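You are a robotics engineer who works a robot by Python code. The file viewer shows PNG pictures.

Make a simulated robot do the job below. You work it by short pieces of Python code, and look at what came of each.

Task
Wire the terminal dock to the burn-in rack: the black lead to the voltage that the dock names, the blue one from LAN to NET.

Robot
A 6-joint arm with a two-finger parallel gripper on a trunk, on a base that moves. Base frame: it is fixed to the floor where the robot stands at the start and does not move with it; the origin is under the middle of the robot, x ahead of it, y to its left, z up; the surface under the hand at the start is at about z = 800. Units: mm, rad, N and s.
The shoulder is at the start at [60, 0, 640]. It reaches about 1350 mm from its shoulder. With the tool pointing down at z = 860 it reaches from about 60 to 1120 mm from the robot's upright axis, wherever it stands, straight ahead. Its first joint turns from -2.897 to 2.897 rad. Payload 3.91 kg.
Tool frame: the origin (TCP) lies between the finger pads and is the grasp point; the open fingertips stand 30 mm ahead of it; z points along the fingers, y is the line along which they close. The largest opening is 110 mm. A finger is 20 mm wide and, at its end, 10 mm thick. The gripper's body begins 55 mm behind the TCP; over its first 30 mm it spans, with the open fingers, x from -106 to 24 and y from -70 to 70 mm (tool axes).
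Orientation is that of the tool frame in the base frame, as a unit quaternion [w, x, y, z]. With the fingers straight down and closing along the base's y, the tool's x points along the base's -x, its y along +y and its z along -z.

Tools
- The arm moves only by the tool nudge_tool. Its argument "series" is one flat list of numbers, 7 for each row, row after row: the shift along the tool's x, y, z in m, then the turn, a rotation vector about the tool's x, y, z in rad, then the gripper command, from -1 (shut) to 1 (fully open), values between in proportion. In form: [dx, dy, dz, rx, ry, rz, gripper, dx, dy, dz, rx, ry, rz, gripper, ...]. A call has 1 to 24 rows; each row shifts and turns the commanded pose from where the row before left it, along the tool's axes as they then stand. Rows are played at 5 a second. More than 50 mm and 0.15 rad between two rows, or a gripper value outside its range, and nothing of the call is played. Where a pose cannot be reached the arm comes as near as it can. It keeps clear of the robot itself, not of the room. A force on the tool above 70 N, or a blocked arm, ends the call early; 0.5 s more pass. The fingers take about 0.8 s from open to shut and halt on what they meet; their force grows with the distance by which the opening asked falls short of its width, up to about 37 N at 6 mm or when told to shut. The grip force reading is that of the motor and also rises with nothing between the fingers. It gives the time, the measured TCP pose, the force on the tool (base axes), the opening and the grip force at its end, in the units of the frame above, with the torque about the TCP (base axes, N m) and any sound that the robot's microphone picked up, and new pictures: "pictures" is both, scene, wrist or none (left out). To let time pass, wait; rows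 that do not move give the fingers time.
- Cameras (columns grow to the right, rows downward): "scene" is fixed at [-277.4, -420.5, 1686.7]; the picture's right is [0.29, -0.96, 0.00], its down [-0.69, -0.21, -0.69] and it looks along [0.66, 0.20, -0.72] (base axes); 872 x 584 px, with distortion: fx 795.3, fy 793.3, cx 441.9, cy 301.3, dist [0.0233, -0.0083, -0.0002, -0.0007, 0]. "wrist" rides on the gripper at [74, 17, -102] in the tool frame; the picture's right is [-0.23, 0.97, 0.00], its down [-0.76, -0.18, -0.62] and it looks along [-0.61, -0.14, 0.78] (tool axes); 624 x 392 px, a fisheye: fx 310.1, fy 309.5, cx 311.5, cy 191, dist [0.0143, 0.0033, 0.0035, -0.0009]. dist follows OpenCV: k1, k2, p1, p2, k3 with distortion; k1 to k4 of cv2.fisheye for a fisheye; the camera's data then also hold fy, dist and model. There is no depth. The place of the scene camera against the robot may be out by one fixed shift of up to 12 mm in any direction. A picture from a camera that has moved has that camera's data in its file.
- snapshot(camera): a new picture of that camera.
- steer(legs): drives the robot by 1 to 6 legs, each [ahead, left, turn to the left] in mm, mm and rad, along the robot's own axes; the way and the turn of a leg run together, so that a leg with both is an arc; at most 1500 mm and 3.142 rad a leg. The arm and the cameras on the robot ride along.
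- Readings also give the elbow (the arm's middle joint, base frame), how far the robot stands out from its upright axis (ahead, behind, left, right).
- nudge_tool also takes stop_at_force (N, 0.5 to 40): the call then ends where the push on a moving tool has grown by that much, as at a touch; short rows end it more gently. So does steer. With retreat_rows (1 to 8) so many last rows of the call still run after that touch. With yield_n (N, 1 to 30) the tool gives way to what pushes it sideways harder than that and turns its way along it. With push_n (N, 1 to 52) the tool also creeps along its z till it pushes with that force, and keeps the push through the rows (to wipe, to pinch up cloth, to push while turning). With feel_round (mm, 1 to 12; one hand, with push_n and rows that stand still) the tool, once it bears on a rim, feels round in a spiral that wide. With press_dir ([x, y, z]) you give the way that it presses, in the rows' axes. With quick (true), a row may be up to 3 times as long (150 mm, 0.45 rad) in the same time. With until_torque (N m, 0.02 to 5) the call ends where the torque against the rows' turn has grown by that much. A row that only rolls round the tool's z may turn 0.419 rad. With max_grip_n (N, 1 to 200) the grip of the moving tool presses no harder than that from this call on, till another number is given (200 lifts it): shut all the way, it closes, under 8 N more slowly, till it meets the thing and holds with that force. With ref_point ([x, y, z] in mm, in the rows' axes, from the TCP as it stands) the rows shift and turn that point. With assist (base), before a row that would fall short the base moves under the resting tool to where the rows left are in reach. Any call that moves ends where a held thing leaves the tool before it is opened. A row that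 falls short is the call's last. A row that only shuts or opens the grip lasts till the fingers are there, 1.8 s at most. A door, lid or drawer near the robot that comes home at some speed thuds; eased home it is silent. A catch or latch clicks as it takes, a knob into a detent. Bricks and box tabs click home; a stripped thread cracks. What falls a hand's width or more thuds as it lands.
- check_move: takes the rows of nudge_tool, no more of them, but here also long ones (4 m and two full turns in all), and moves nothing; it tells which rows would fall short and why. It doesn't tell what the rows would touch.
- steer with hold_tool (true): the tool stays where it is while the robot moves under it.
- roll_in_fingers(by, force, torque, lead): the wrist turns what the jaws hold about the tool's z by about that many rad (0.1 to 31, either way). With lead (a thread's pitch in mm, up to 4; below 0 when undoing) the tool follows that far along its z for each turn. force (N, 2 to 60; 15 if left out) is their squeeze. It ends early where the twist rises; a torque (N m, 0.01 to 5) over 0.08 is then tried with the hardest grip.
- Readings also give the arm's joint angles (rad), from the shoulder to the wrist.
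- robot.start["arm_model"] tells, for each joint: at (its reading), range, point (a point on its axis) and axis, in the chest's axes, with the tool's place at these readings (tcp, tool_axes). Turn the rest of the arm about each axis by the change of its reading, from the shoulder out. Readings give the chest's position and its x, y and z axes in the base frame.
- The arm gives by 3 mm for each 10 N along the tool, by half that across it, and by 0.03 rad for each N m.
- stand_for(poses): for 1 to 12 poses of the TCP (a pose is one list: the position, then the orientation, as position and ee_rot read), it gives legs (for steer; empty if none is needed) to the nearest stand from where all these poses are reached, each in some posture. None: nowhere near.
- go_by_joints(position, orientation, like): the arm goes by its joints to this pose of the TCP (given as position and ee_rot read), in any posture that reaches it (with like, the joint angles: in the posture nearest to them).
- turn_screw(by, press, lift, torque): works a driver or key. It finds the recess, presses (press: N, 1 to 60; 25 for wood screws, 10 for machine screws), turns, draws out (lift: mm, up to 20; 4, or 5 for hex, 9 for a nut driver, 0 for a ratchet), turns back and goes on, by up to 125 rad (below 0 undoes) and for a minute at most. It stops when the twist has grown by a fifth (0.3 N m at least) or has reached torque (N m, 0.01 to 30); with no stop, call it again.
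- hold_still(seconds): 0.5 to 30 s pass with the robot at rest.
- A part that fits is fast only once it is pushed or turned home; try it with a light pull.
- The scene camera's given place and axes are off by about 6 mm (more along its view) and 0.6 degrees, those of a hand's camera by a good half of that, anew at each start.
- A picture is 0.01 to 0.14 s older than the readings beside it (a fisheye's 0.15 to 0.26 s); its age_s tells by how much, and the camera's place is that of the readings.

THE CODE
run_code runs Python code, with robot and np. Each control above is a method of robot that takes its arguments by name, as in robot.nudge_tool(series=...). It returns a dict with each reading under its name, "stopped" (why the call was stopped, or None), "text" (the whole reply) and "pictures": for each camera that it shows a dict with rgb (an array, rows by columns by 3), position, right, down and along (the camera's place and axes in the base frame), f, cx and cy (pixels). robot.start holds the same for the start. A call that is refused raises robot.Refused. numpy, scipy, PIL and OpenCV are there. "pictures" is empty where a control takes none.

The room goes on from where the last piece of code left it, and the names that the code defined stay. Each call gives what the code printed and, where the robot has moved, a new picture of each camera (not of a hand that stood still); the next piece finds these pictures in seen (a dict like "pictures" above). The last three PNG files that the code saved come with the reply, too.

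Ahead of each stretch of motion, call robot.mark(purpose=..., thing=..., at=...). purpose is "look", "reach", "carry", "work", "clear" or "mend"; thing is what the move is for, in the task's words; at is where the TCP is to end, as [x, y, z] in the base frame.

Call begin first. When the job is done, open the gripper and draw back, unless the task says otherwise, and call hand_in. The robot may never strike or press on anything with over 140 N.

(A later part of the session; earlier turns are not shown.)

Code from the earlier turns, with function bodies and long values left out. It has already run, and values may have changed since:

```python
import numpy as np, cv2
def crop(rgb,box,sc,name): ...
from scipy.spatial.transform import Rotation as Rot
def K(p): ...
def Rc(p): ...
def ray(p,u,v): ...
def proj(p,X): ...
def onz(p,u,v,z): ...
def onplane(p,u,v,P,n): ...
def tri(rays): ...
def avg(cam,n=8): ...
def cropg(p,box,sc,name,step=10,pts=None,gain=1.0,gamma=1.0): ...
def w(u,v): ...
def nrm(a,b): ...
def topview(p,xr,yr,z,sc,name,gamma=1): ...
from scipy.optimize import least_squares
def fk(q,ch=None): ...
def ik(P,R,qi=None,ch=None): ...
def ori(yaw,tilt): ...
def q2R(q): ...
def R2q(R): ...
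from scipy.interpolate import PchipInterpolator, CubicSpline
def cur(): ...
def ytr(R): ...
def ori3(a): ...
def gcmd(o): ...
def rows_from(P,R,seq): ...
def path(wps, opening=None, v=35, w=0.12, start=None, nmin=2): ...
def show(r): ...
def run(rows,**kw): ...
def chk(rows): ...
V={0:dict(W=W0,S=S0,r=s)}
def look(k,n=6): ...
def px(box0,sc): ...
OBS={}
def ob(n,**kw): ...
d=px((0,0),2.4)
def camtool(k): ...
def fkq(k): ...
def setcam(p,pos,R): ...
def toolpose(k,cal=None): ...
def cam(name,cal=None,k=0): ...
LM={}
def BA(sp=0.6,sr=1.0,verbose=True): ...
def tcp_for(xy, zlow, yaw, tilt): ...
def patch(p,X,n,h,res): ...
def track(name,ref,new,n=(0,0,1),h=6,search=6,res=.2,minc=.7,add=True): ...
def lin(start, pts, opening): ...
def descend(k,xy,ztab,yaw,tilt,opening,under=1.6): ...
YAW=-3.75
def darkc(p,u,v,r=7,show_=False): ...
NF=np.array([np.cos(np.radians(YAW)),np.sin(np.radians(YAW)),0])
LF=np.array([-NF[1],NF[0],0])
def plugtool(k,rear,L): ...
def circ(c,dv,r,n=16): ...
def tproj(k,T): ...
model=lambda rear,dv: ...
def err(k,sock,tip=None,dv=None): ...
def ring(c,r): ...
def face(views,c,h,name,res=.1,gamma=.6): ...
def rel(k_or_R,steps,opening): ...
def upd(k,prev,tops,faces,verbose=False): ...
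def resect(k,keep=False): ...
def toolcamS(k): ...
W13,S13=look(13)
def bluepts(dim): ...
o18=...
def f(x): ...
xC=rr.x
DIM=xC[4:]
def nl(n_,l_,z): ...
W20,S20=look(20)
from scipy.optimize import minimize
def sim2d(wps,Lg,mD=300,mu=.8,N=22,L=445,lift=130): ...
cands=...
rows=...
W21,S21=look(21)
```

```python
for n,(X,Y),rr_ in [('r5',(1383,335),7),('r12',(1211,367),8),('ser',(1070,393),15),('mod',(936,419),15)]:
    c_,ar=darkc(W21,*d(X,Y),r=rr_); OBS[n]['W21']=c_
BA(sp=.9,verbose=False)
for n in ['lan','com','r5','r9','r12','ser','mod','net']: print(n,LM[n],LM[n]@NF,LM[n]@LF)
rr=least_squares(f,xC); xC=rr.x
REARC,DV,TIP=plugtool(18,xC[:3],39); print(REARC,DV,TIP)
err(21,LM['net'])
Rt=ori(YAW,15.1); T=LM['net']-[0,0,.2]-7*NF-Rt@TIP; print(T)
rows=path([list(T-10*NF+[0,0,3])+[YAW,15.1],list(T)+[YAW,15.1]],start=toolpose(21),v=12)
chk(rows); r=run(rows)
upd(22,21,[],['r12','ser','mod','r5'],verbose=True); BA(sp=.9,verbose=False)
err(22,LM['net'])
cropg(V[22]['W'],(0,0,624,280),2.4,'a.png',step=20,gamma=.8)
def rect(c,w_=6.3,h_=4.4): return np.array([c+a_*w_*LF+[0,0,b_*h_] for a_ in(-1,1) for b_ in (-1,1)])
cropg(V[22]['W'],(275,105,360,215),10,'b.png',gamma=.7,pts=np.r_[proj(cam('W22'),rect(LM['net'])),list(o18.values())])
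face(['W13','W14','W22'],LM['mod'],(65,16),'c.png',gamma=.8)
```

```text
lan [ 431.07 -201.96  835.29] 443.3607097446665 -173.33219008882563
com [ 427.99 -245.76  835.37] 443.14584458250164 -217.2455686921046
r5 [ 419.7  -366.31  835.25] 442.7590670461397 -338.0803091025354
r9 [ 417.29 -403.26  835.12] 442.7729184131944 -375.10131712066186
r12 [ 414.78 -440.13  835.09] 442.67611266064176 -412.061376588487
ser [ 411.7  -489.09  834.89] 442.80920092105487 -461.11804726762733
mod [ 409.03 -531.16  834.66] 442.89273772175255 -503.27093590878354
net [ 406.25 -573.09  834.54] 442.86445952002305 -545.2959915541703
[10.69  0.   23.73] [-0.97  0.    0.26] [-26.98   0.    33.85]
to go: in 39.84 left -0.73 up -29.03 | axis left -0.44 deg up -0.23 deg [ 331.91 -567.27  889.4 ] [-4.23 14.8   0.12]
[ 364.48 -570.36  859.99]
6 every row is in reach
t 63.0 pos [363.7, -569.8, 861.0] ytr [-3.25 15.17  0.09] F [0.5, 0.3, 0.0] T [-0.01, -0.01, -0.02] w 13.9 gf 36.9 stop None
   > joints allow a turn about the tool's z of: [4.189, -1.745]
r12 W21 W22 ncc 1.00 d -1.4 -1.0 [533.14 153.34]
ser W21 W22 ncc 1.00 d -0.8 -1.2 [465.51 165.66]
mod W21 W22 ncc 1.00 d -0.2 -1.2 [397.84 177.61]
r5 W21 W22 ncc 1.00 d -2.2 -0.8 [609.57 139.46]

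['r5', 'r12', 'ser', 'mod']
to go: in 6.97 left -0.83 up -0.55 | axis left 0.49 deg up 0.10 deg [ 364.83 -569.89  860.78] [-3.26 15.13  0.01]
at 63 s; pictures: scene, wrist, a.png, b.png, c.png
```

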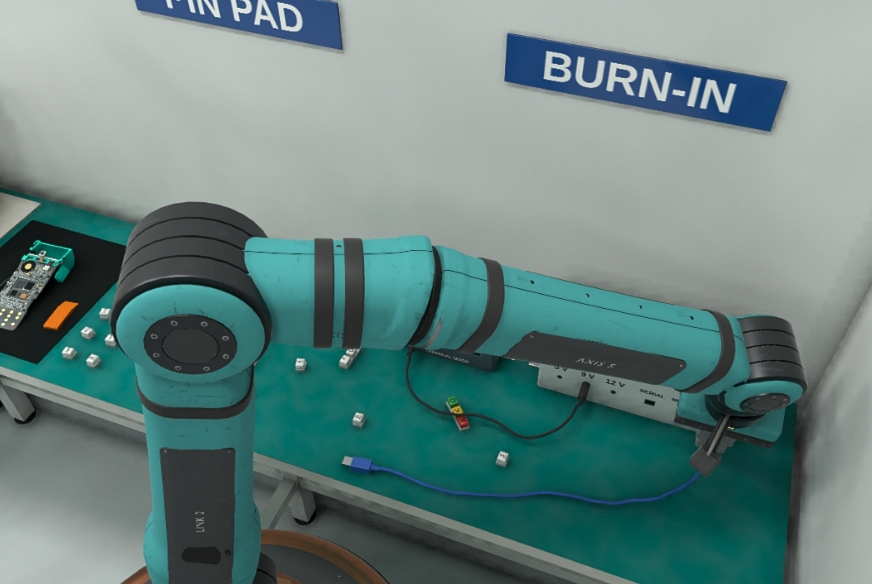

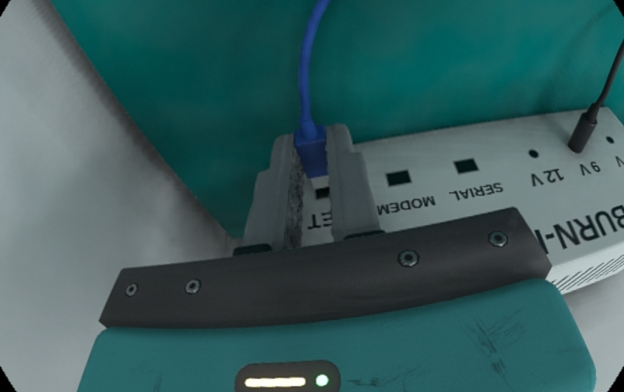

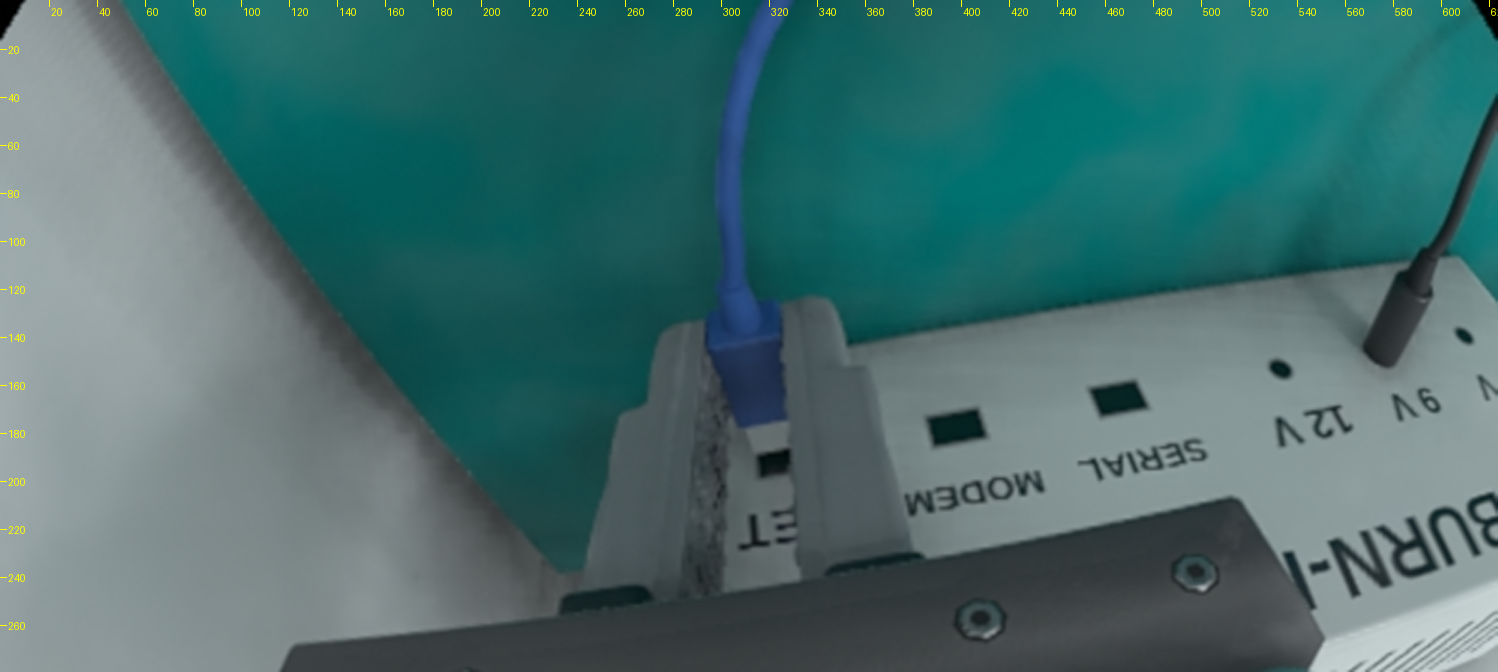

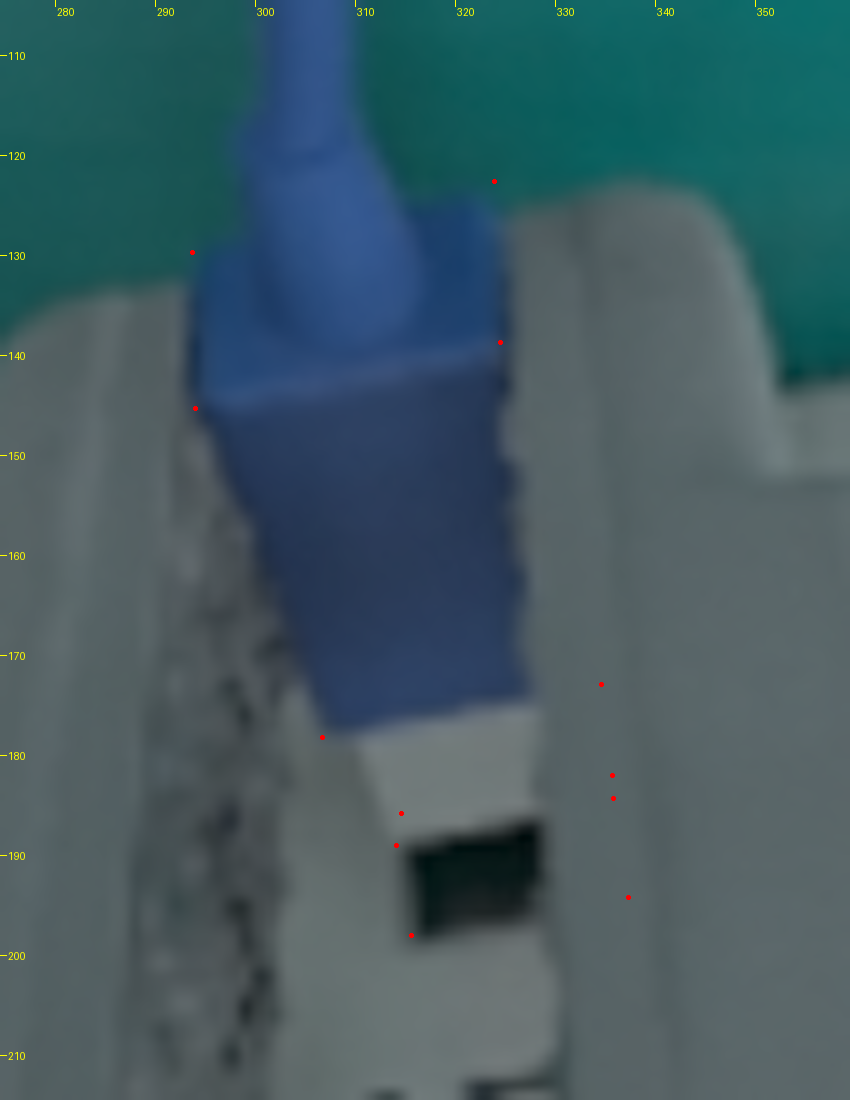

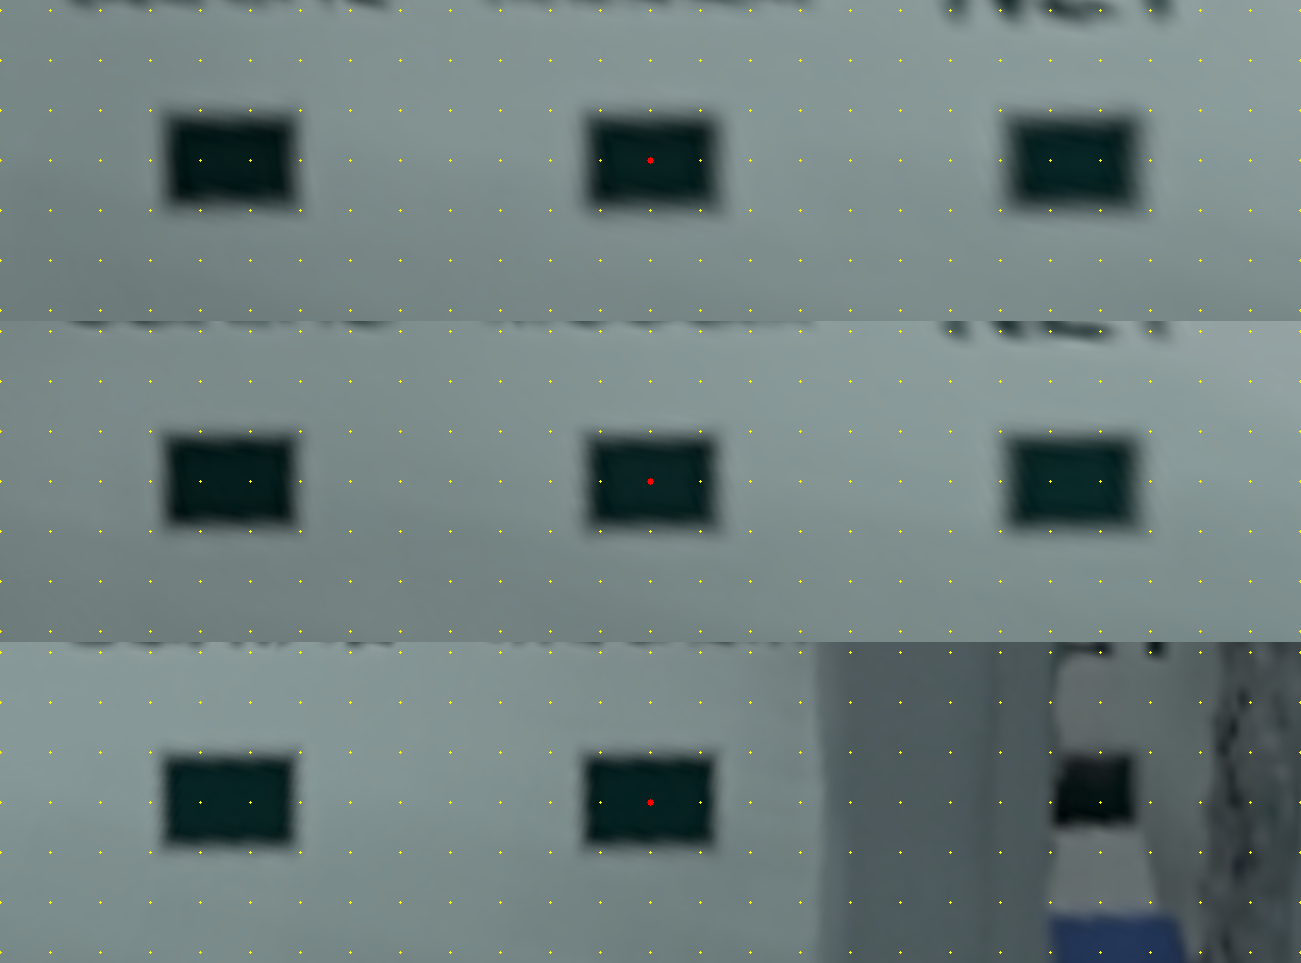

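```python
robot.mark(purpose='work',thing="push the blue plug into the rack's NET socket",at=[386,-572,860])
rows=rel(22,[(2,-.6,-.45),(2.3,-.15,-.1)]+[(1.1,0,0)]*17+[(0,0,0)]*2,0)
r=run(rows,stop_at_force=16)
upd(23,22,[],['r12','ser','mod']); resect(23)
err(23,LM['net'])
cropg(V[23]['W'],(260,105,380,215),9,'a.png',gamma=.7,pts=list(o18.values()))
```

```text
t 67.4 pos [386.0, -572.7, 862.6] ytr [-3.26 14.47  0.18] F [-14.7, 3.0, -1.6] T [0.08, 0.4, 0.04] w 13.9 gf 37.2 stop None
   > mean force: [-13.57, 3.37, -1.88]
   > joints allow a turn about the tool's z of: [4.189, -1.745]
   > heard: snap
['r12', 'ser', 'mod']
resect rms 0.11
to go: in -12.91 left -0.28 up -0.63 | axis left 0.52 deg up -0.72 deg [ 384.99 -571.86  861.35] [-3.28 14.32  0.19]
at 67 s; pictures: scene, wrist, a.png
```

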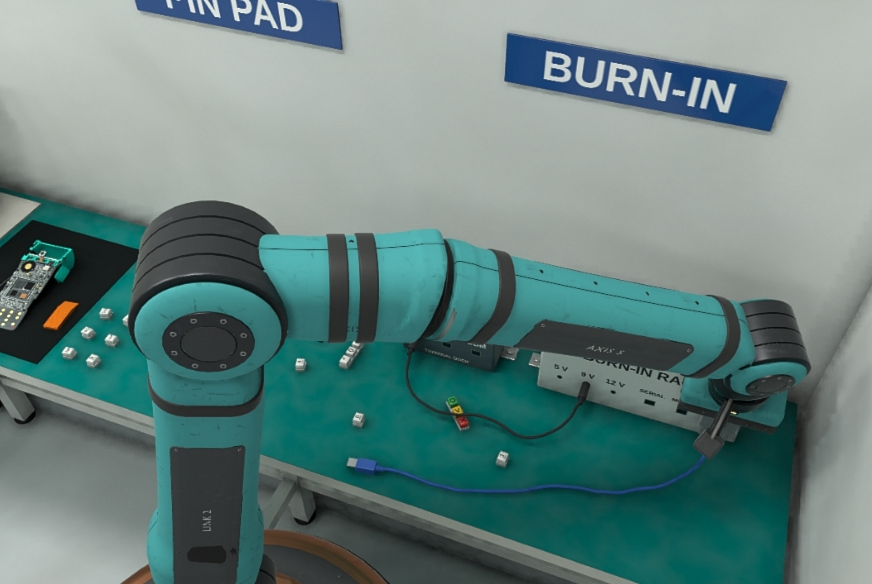

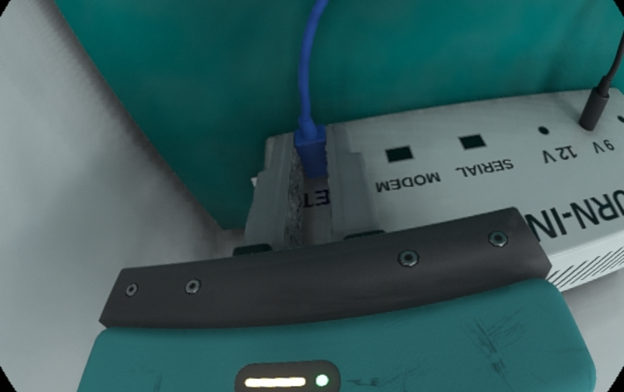

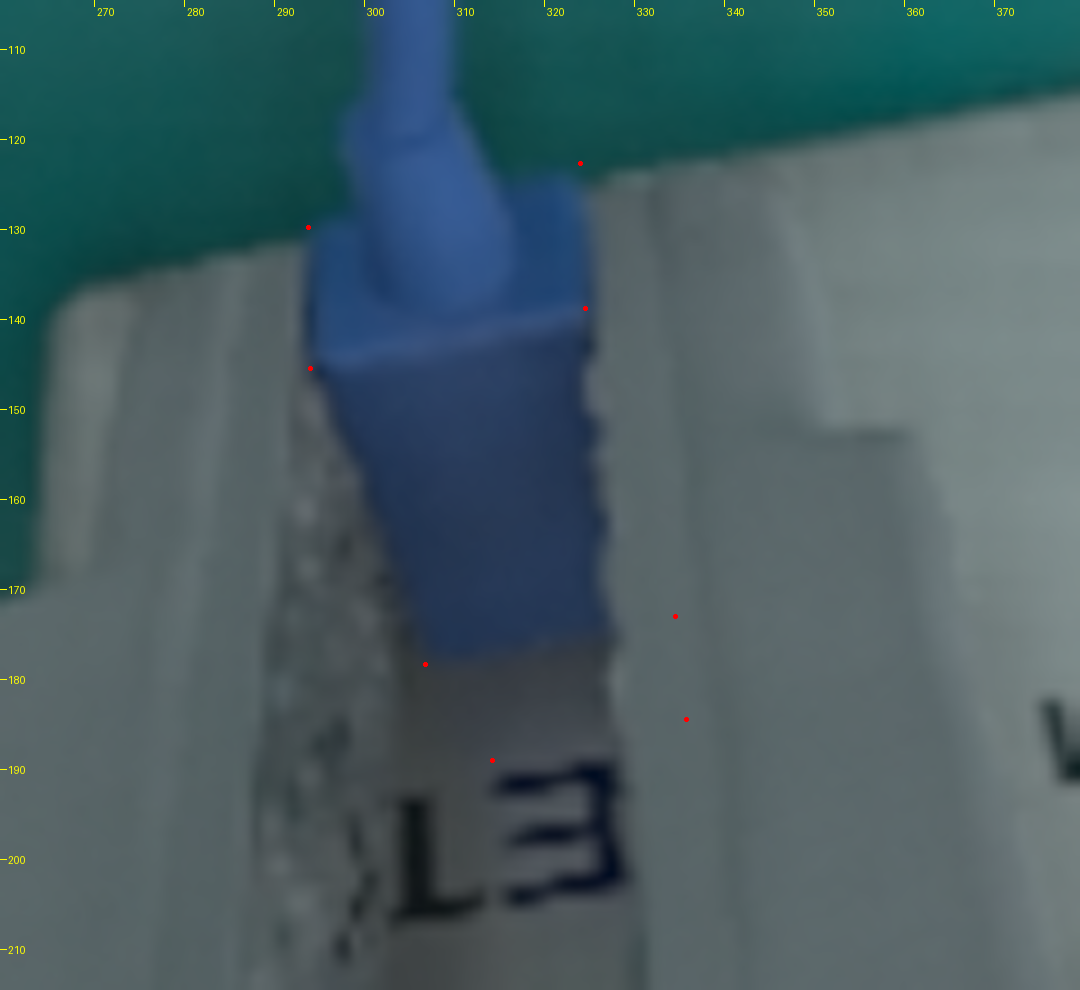

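```python
robot.mark(purpose='work',thing="light pull on the blue plug in NET",at=[385,-572,861])
r=run(rel(23,[(-1.6,.3,-.2),(-1.4,.2,-.2),(-1.0,0,0),(-.7,0,0),(0,0,0),(0,0,0)],0),stop_at_force=17.5)
upd(24,22,[],['r12','ser','mod']); resect(24)
err(24,LM['net'])
topview(cam('S',k=24),(150,480),(-720,0),803,2,'a.png',gamma=.8);
cropg(V[24]['S'],(335,445,395,485),20,'b.png',gamma=.7)
topview(cam('S',k=24),(190,265),(-195,-100),810.8,12,'c.png',gamma=.8);
```

```text
t 68.8 pos [385.6, -572.4, 862.1] ytr [-3.47 15.42  0.01] F [1.3, -2.3, 1.8] T [-0.01, -0.06, -0.06] w 13.9 gf 37.1 stop None
   > mean force: [0.88, -1.77, 0.99]
   > joints allow a turn about the tool's z of: [4.189, -1.745]
['r12', 'ser', 'mod']
resect rms 0.1
to go: in -12.46 left -0.21 up -1.19 | axis left 0.29 deg up 0.24 deg [ 384.12 -571.58  861.32] [-3.42 15.28 -0.15]
at 69 s; pictures: scene, wrist, a.png, b.png, c.png
```

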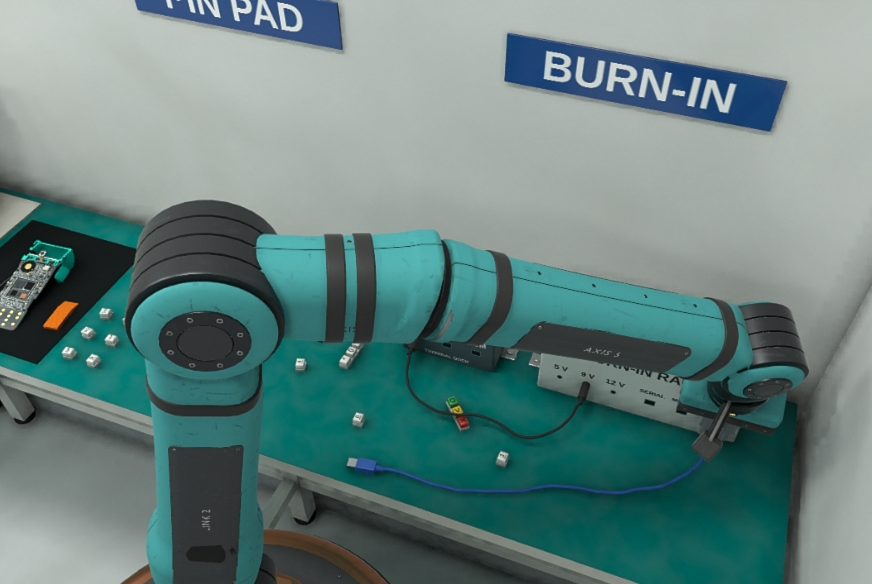

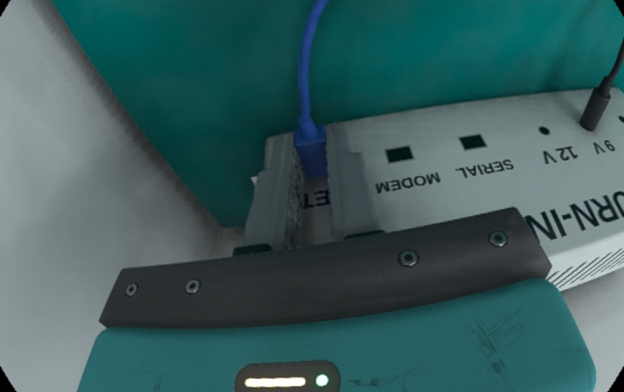

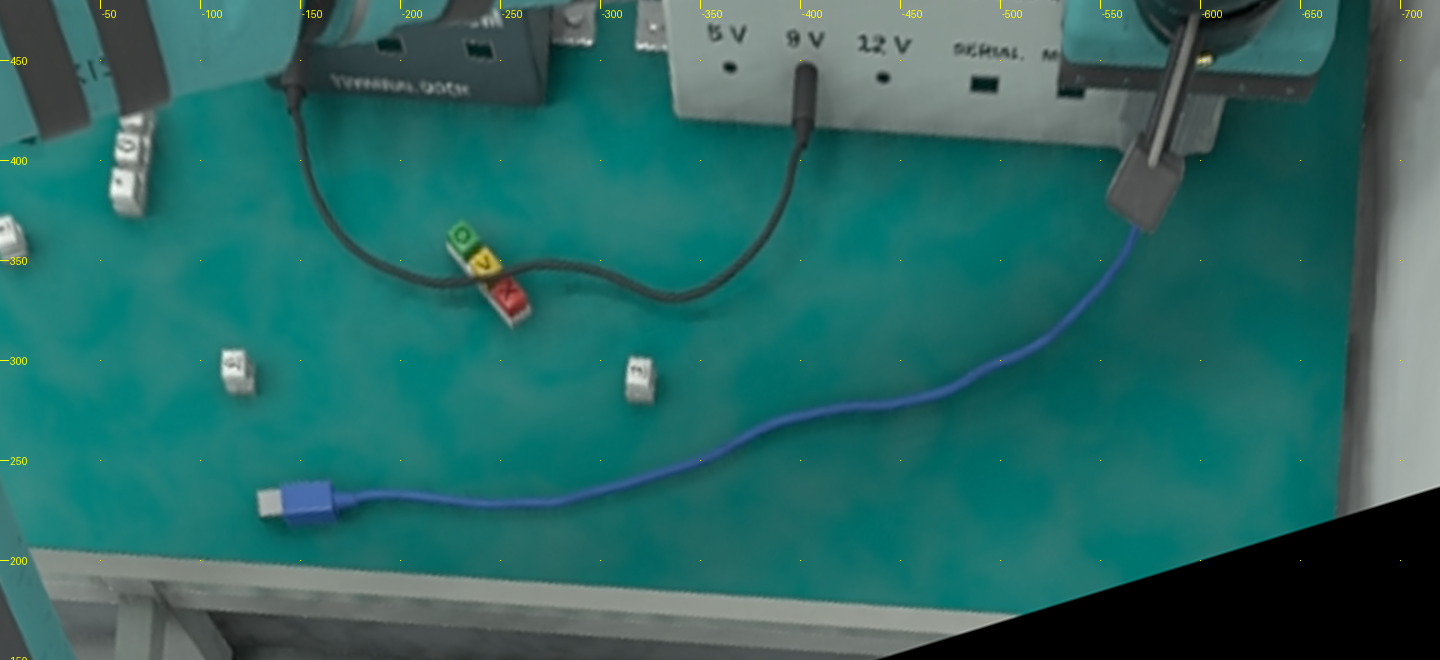

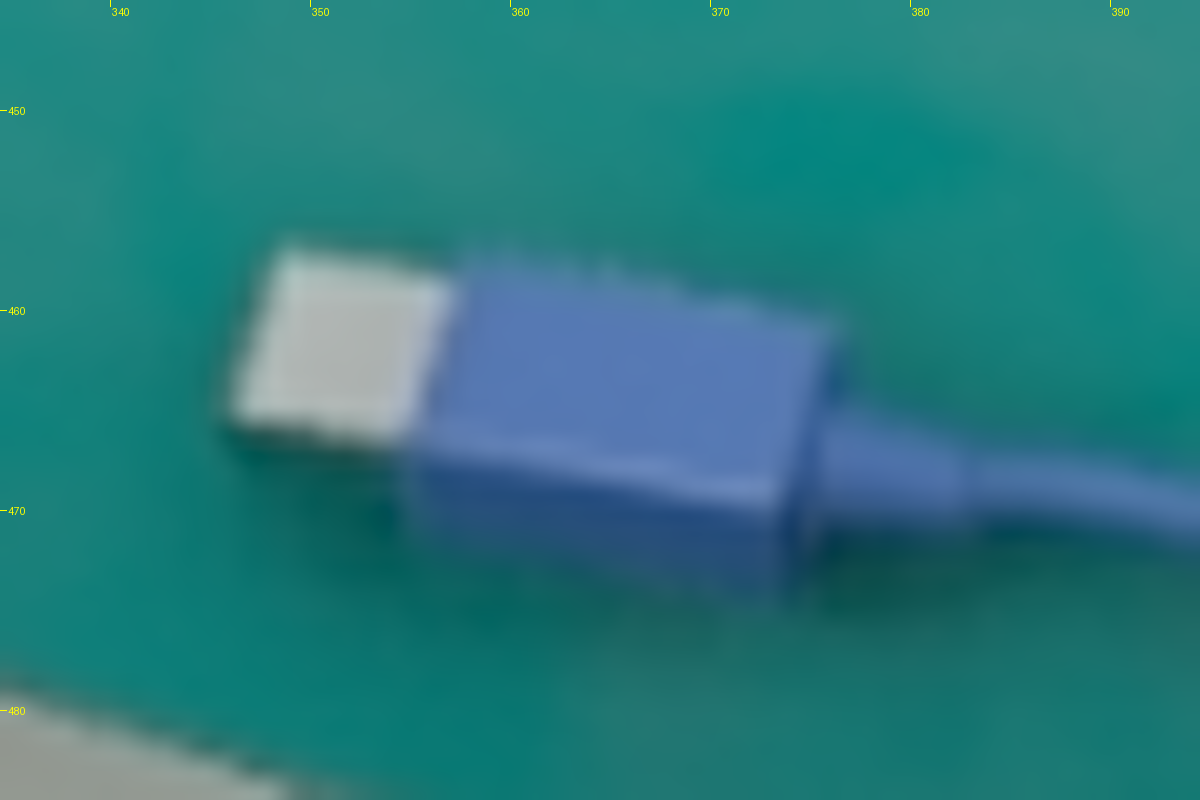

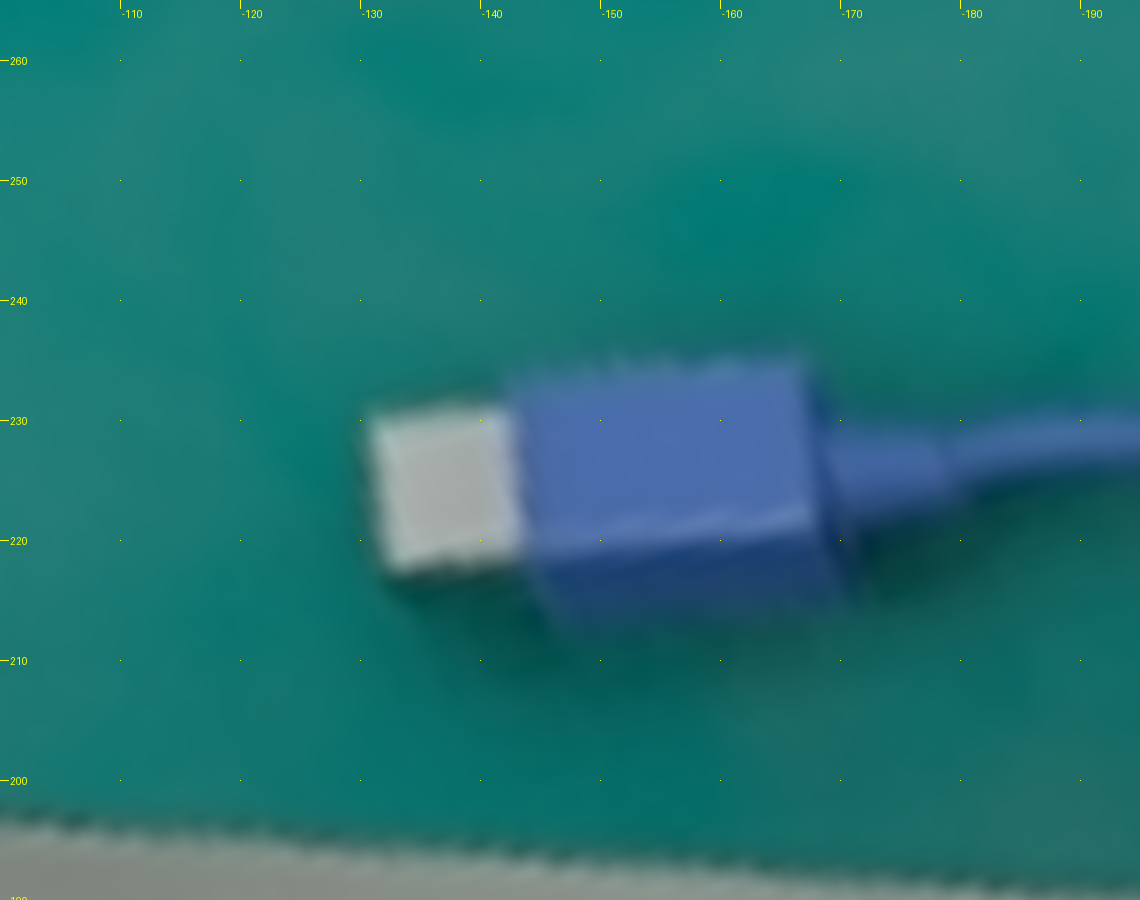

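```python
r=run(rel(24,[(-.6,0,0),(-.5,0,0),(0,0,0),(0,0,0)],0),stop_at_force=4)
upd(25,22,[],['r12','ser','mod']); resect(25)
err(25,LM['net'])
T=tcp_for((227.4,-156.2),799.5+26,95,15)
P,R=toolpose(25)
rows=path([[378,-570,890,YAW,15],[335,-510,940,12,15],[255,-260,935,76,15],[230,-172,890,93,15],list(T)+[95,15]],opening=28,start=(P-1*NF,R),v=34,w=.125)
chk(rows)
print(ik(tcp_for((227.4,-156.2),799,95,15),ori(95,15))[0])
cropg(V[25]['W'],(260,105,380,215),9,'a.png',gamma=.7,pts=list(o18.values()))
```

```text
t 69.9 pos [385.2, -572.2, 860.9] ytr [-3.34 15.65 -0.12] F [2.6, 0.9, -1.2] T [-0.01, -0.05, 0.0] w 13.9 gf 37.3 stop stopped in row 3: the force on the tool changed by as much as was asked; the commanded pose now lies on the row's line, as far along as the tool got
   > joints allow a turn about the tool's z of: [4.189, -1.745]
   > stopped in row 3: the force on the tool changed by as much as was asked; the commanded pose now lies on the row's line, as far along as the tool got
['r12', 'ser', 'mod']
resect rms 0.07
to go: in -12.64 left -0.15 up -1.06 | axis left 0.41 deg up 0.44 deg [ 384.2  -571.76  861.07] [-3.32 15.47 -0.07]
19 every row is in reach
[ 0.9  -0.51  0.    2.45  0.14  1.43 -2.59]
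at 70 s; pictures: scene, wrist, a.png
```

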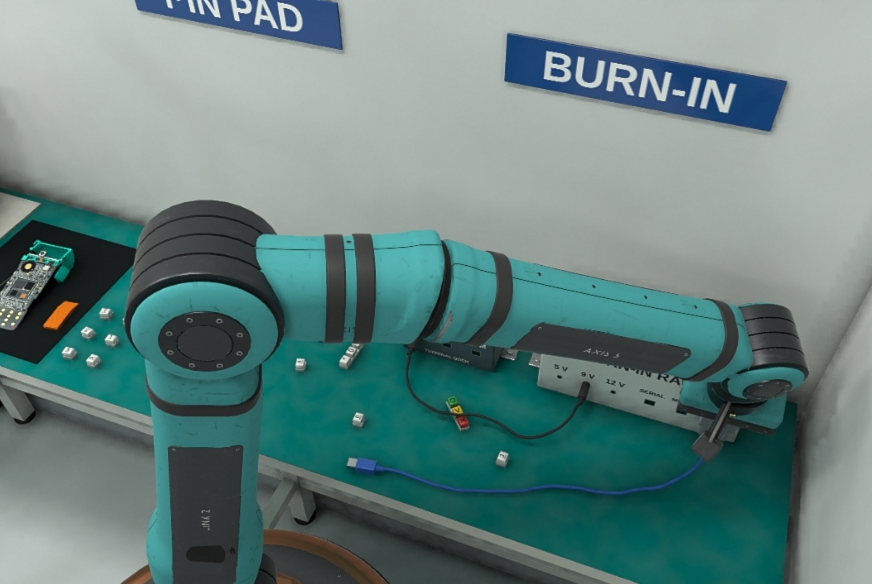

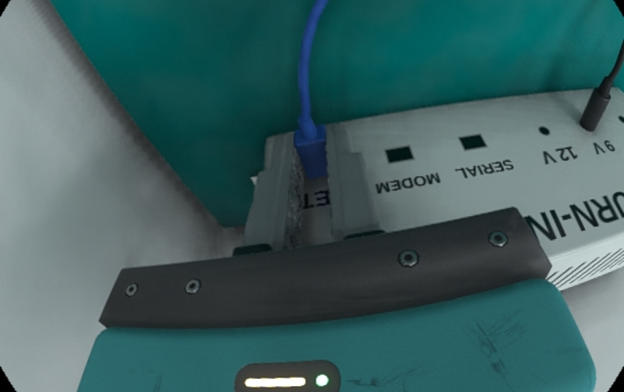

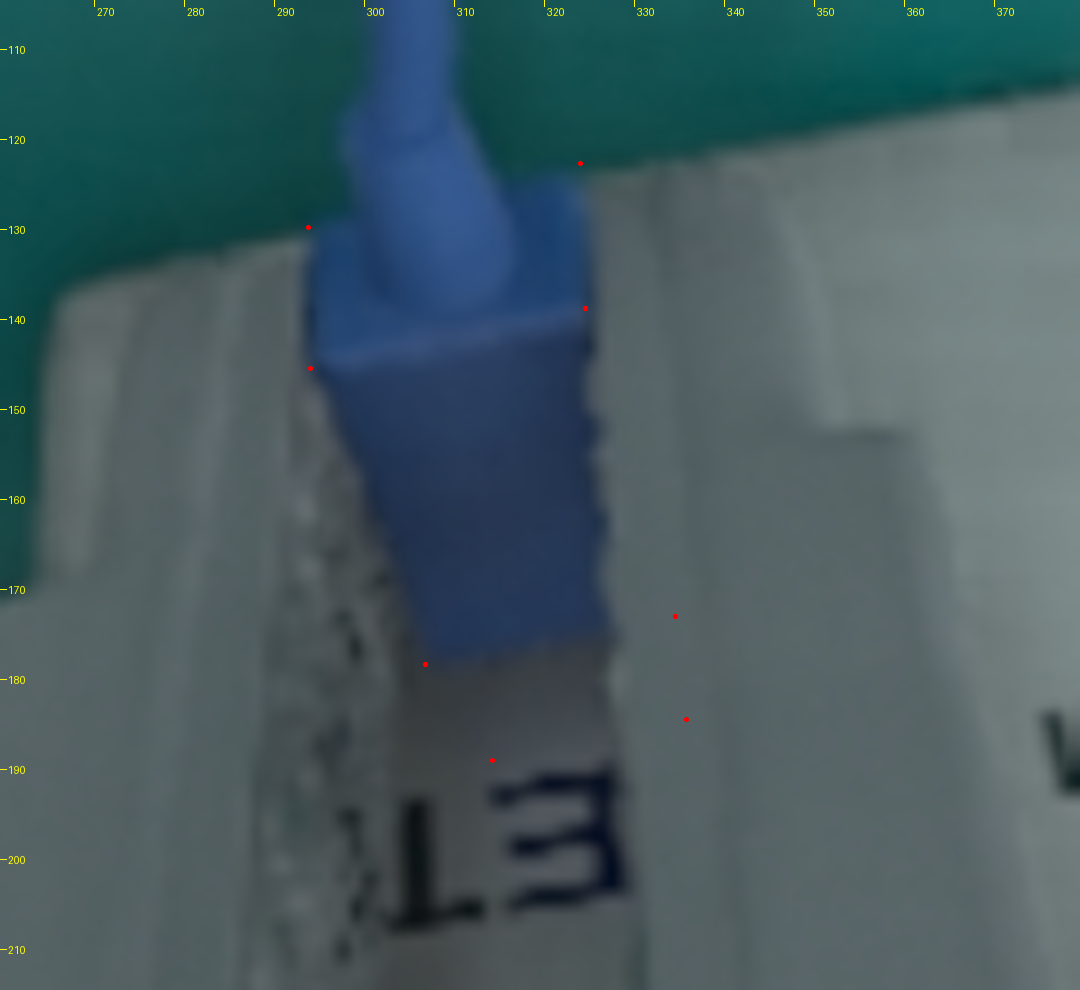

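```python
robot.mark(purpose='clear',thing="blue plug in NET",at=[375,-568,895])
r=run([[0,0,0,0,0,0,gcmd(28)]])
robot.mark(purpose='reach',thing="blue lead, plug for LAN",at=[228,-164,831])
r=run(rows)
W26,S26=look(26)
cropg(W26,(0,0,624,280),2.4,'a.png',step=20,pts=proj(cam('W26'),[LM[n] for n in ['k2','k4','hash','zero','star','green','red','yellow','gridFR','gridFL','tabB','tabF']]),gamma=.8)
cropg(W26,(260,60,370,180),9,'b.png',gamma=.7)
cropg(S26,(560,360,780,500),6,'c.png',gamma=.8)
```

```text
t 70.6 pos [383.7, -572.2, 861.3] ytr [-3.36 15.64 -0.  ] F [-0.8, -0.1, -0.1] T [0.02, 0.01, 0.01] w 27.8 gf 0.1 stop None
   > mean force: [1.19, 0.36, -0.44]
   > joints allow a turn about the tool's z of: [4.189, -1.745]
t 75.4 pos [227.8, -162.1, 857.4] ytr [95.14 14.73  0.07] F [-0.4, 0.0, -0.1] T [0.0, -0.01, -0.01] w 27.8 gf 0.0 stop None
   > joints allow a turn about the tool's z of: [5.585, -0.349]
at 75 s; pictures: scene, wrist, a.png, b.png, c.png
```

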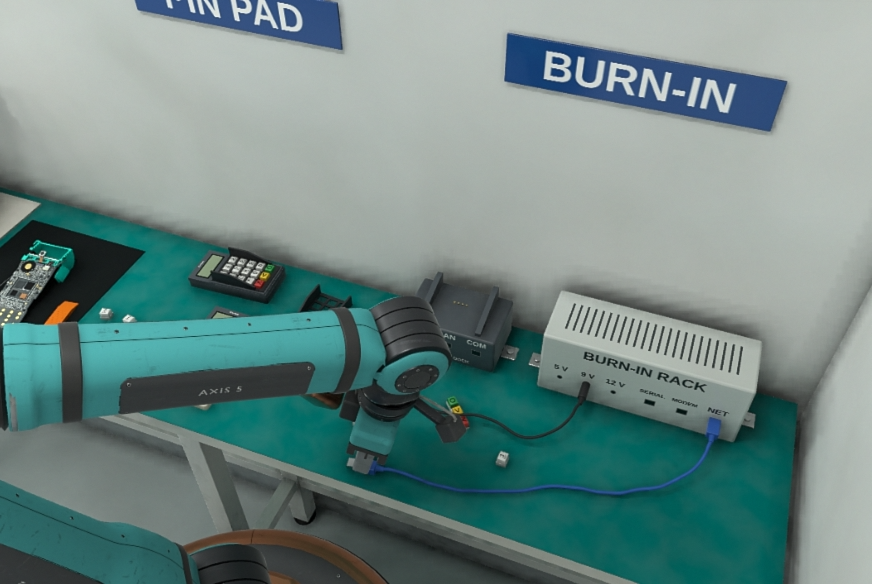

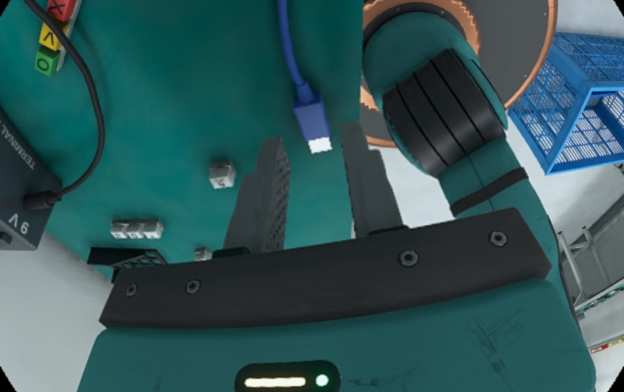

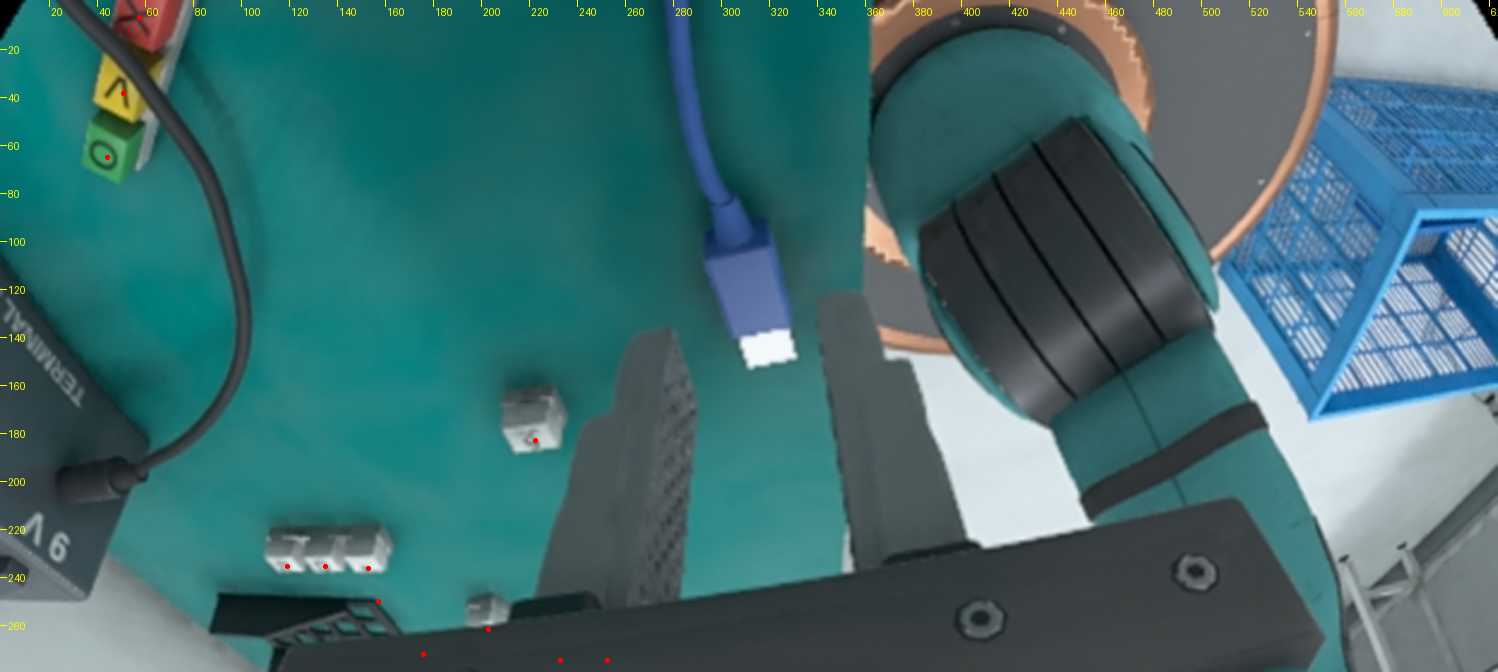

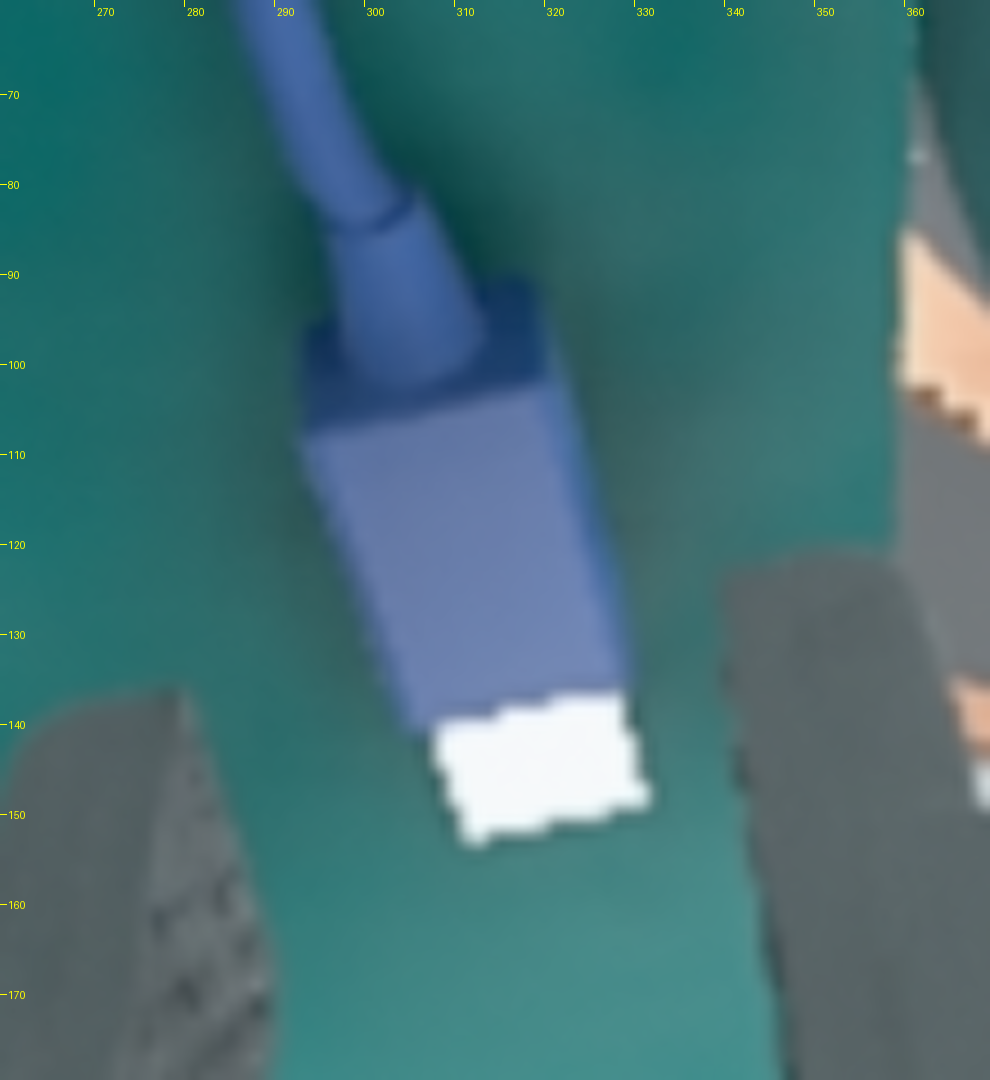

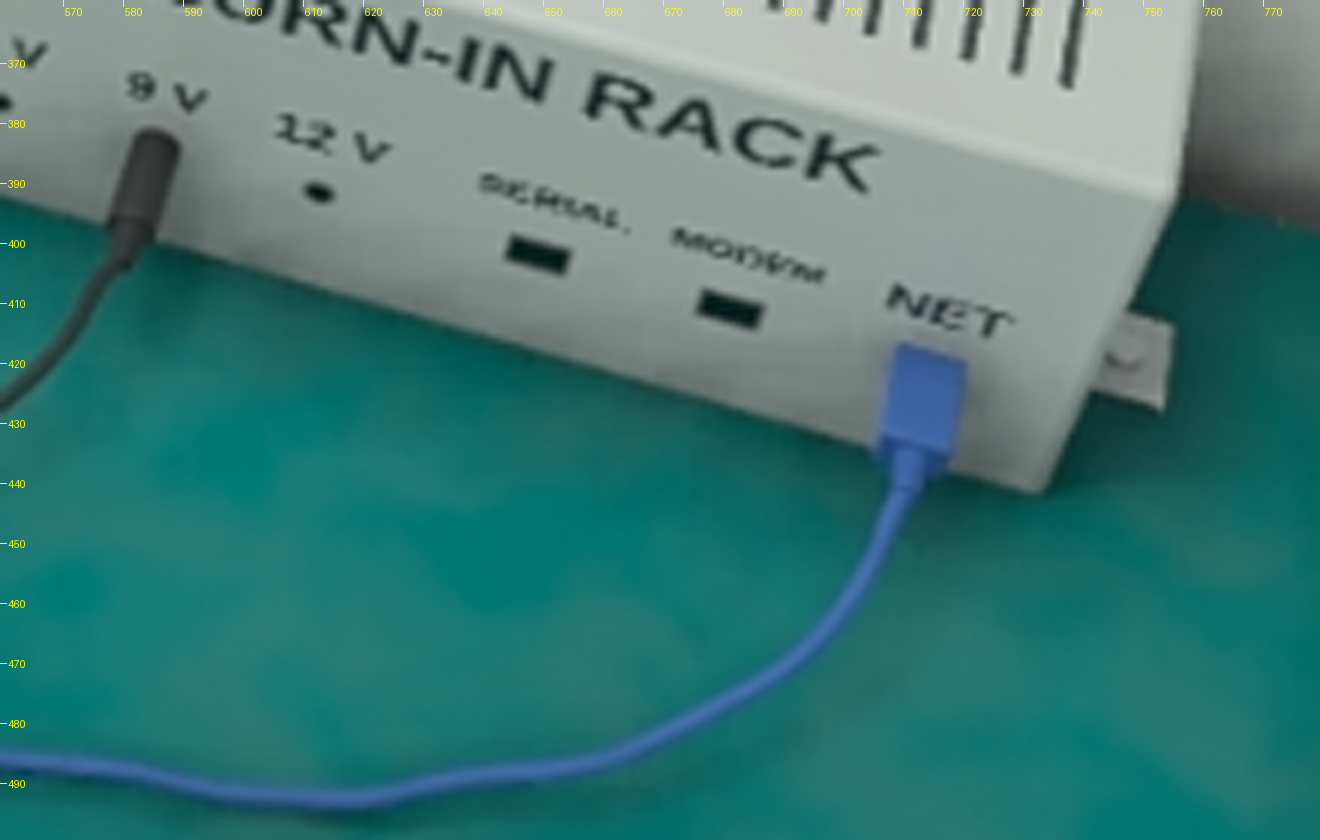

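```python
g=px((260,60),9); e=px((335,445),20)
o26=dict(rtR=g(302,435),rtL=g(553,383),rbR=g(299,328),rbL=g(535,272),ftR=g(407,735),ftL=g(633,690),nR=g(465,843),nL=g(650,803))
oSD=dict(rtR=e(835,325),rtL=e(780,508),ftR=e(470,255),ftL=e(400,442),nR=e(282,245),nL=e(228,420))
for n in oSD: ob('D'+n,W26=o26[n],S=oSD[n])
track('green','W5','W26',h=4.5); ob('gridFR',W26=d(376,598))
BA(sp=.9,verbose=False)
def fitblue(obs,x0):
    def f_(x):
        m=bluepts(DIM); R=Rot.from_euler('z',x[3],degrees=True).as_matrix()
        return np.concatenate([(proj(cam(v),[x[:3]+R@m[n] for n in o])-np.array(list(o.values()))).ravel() for v,o in obs])
    q=least_squares(f_,x0); print(q.x,q.fun.std()); return q.x
xD=fitblue([('W26',o26),('S',oSD)],[228,-168,805,95])
print(toolpose(26)[0],ytr(toolpose(26)[1]))
ctr=xD[:2]+11.5*np.array([np.cos(np.radians(xD[3])),np.sin(np.radians(xD[3]))]); print(ctr)
assert abs(xD[2]-805)<1.5 and abs(xD[3]-95)<3
rows=descend(26,ctr,xD[2]-5.8,xD[3],15,28,under=.8)
chk(rows)
r=run(rows,stop_at_force=2.5)
upd(27,26,['green'],[])
cropg(V[27]['W'],(260,90,370,210),9,'a.png',gamma=.7,pts=list(o18.values()))
```

```text
green W5 W26 ncc 0.93 d 1.0 -0.4 [42.84 64.1 ]
[ 228.62 -167.47  804.81   95.46] 0.19612444418135638
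[ 228.16 -162.26  857.2 ] [95.16 14.59 -0.08]
[ 227.53 -156.03]
9 every row is in reach
t 77.9 pos [229.7, -166.6, 833.1] ytr [95.06 15.22  0.06] F [0.5, -0.9, 0.1] T [0.02, 0.02, 0.02] w 27.8 gf 0.1 stop stopped in row 9: the force on the tool changed by as much as was asked; the commanded pose now lies on the row's line, as far along as the tool got
   > joints allow a turn about the tool's z of: [5.585, -0.349]
   > stopped in row 9: the force on the tool changed by as much as was asked; the commanded pose now lies on the row's line, as far along as the tool got
['green']
at 78 s; pictures: scene, wrist, a.png
```

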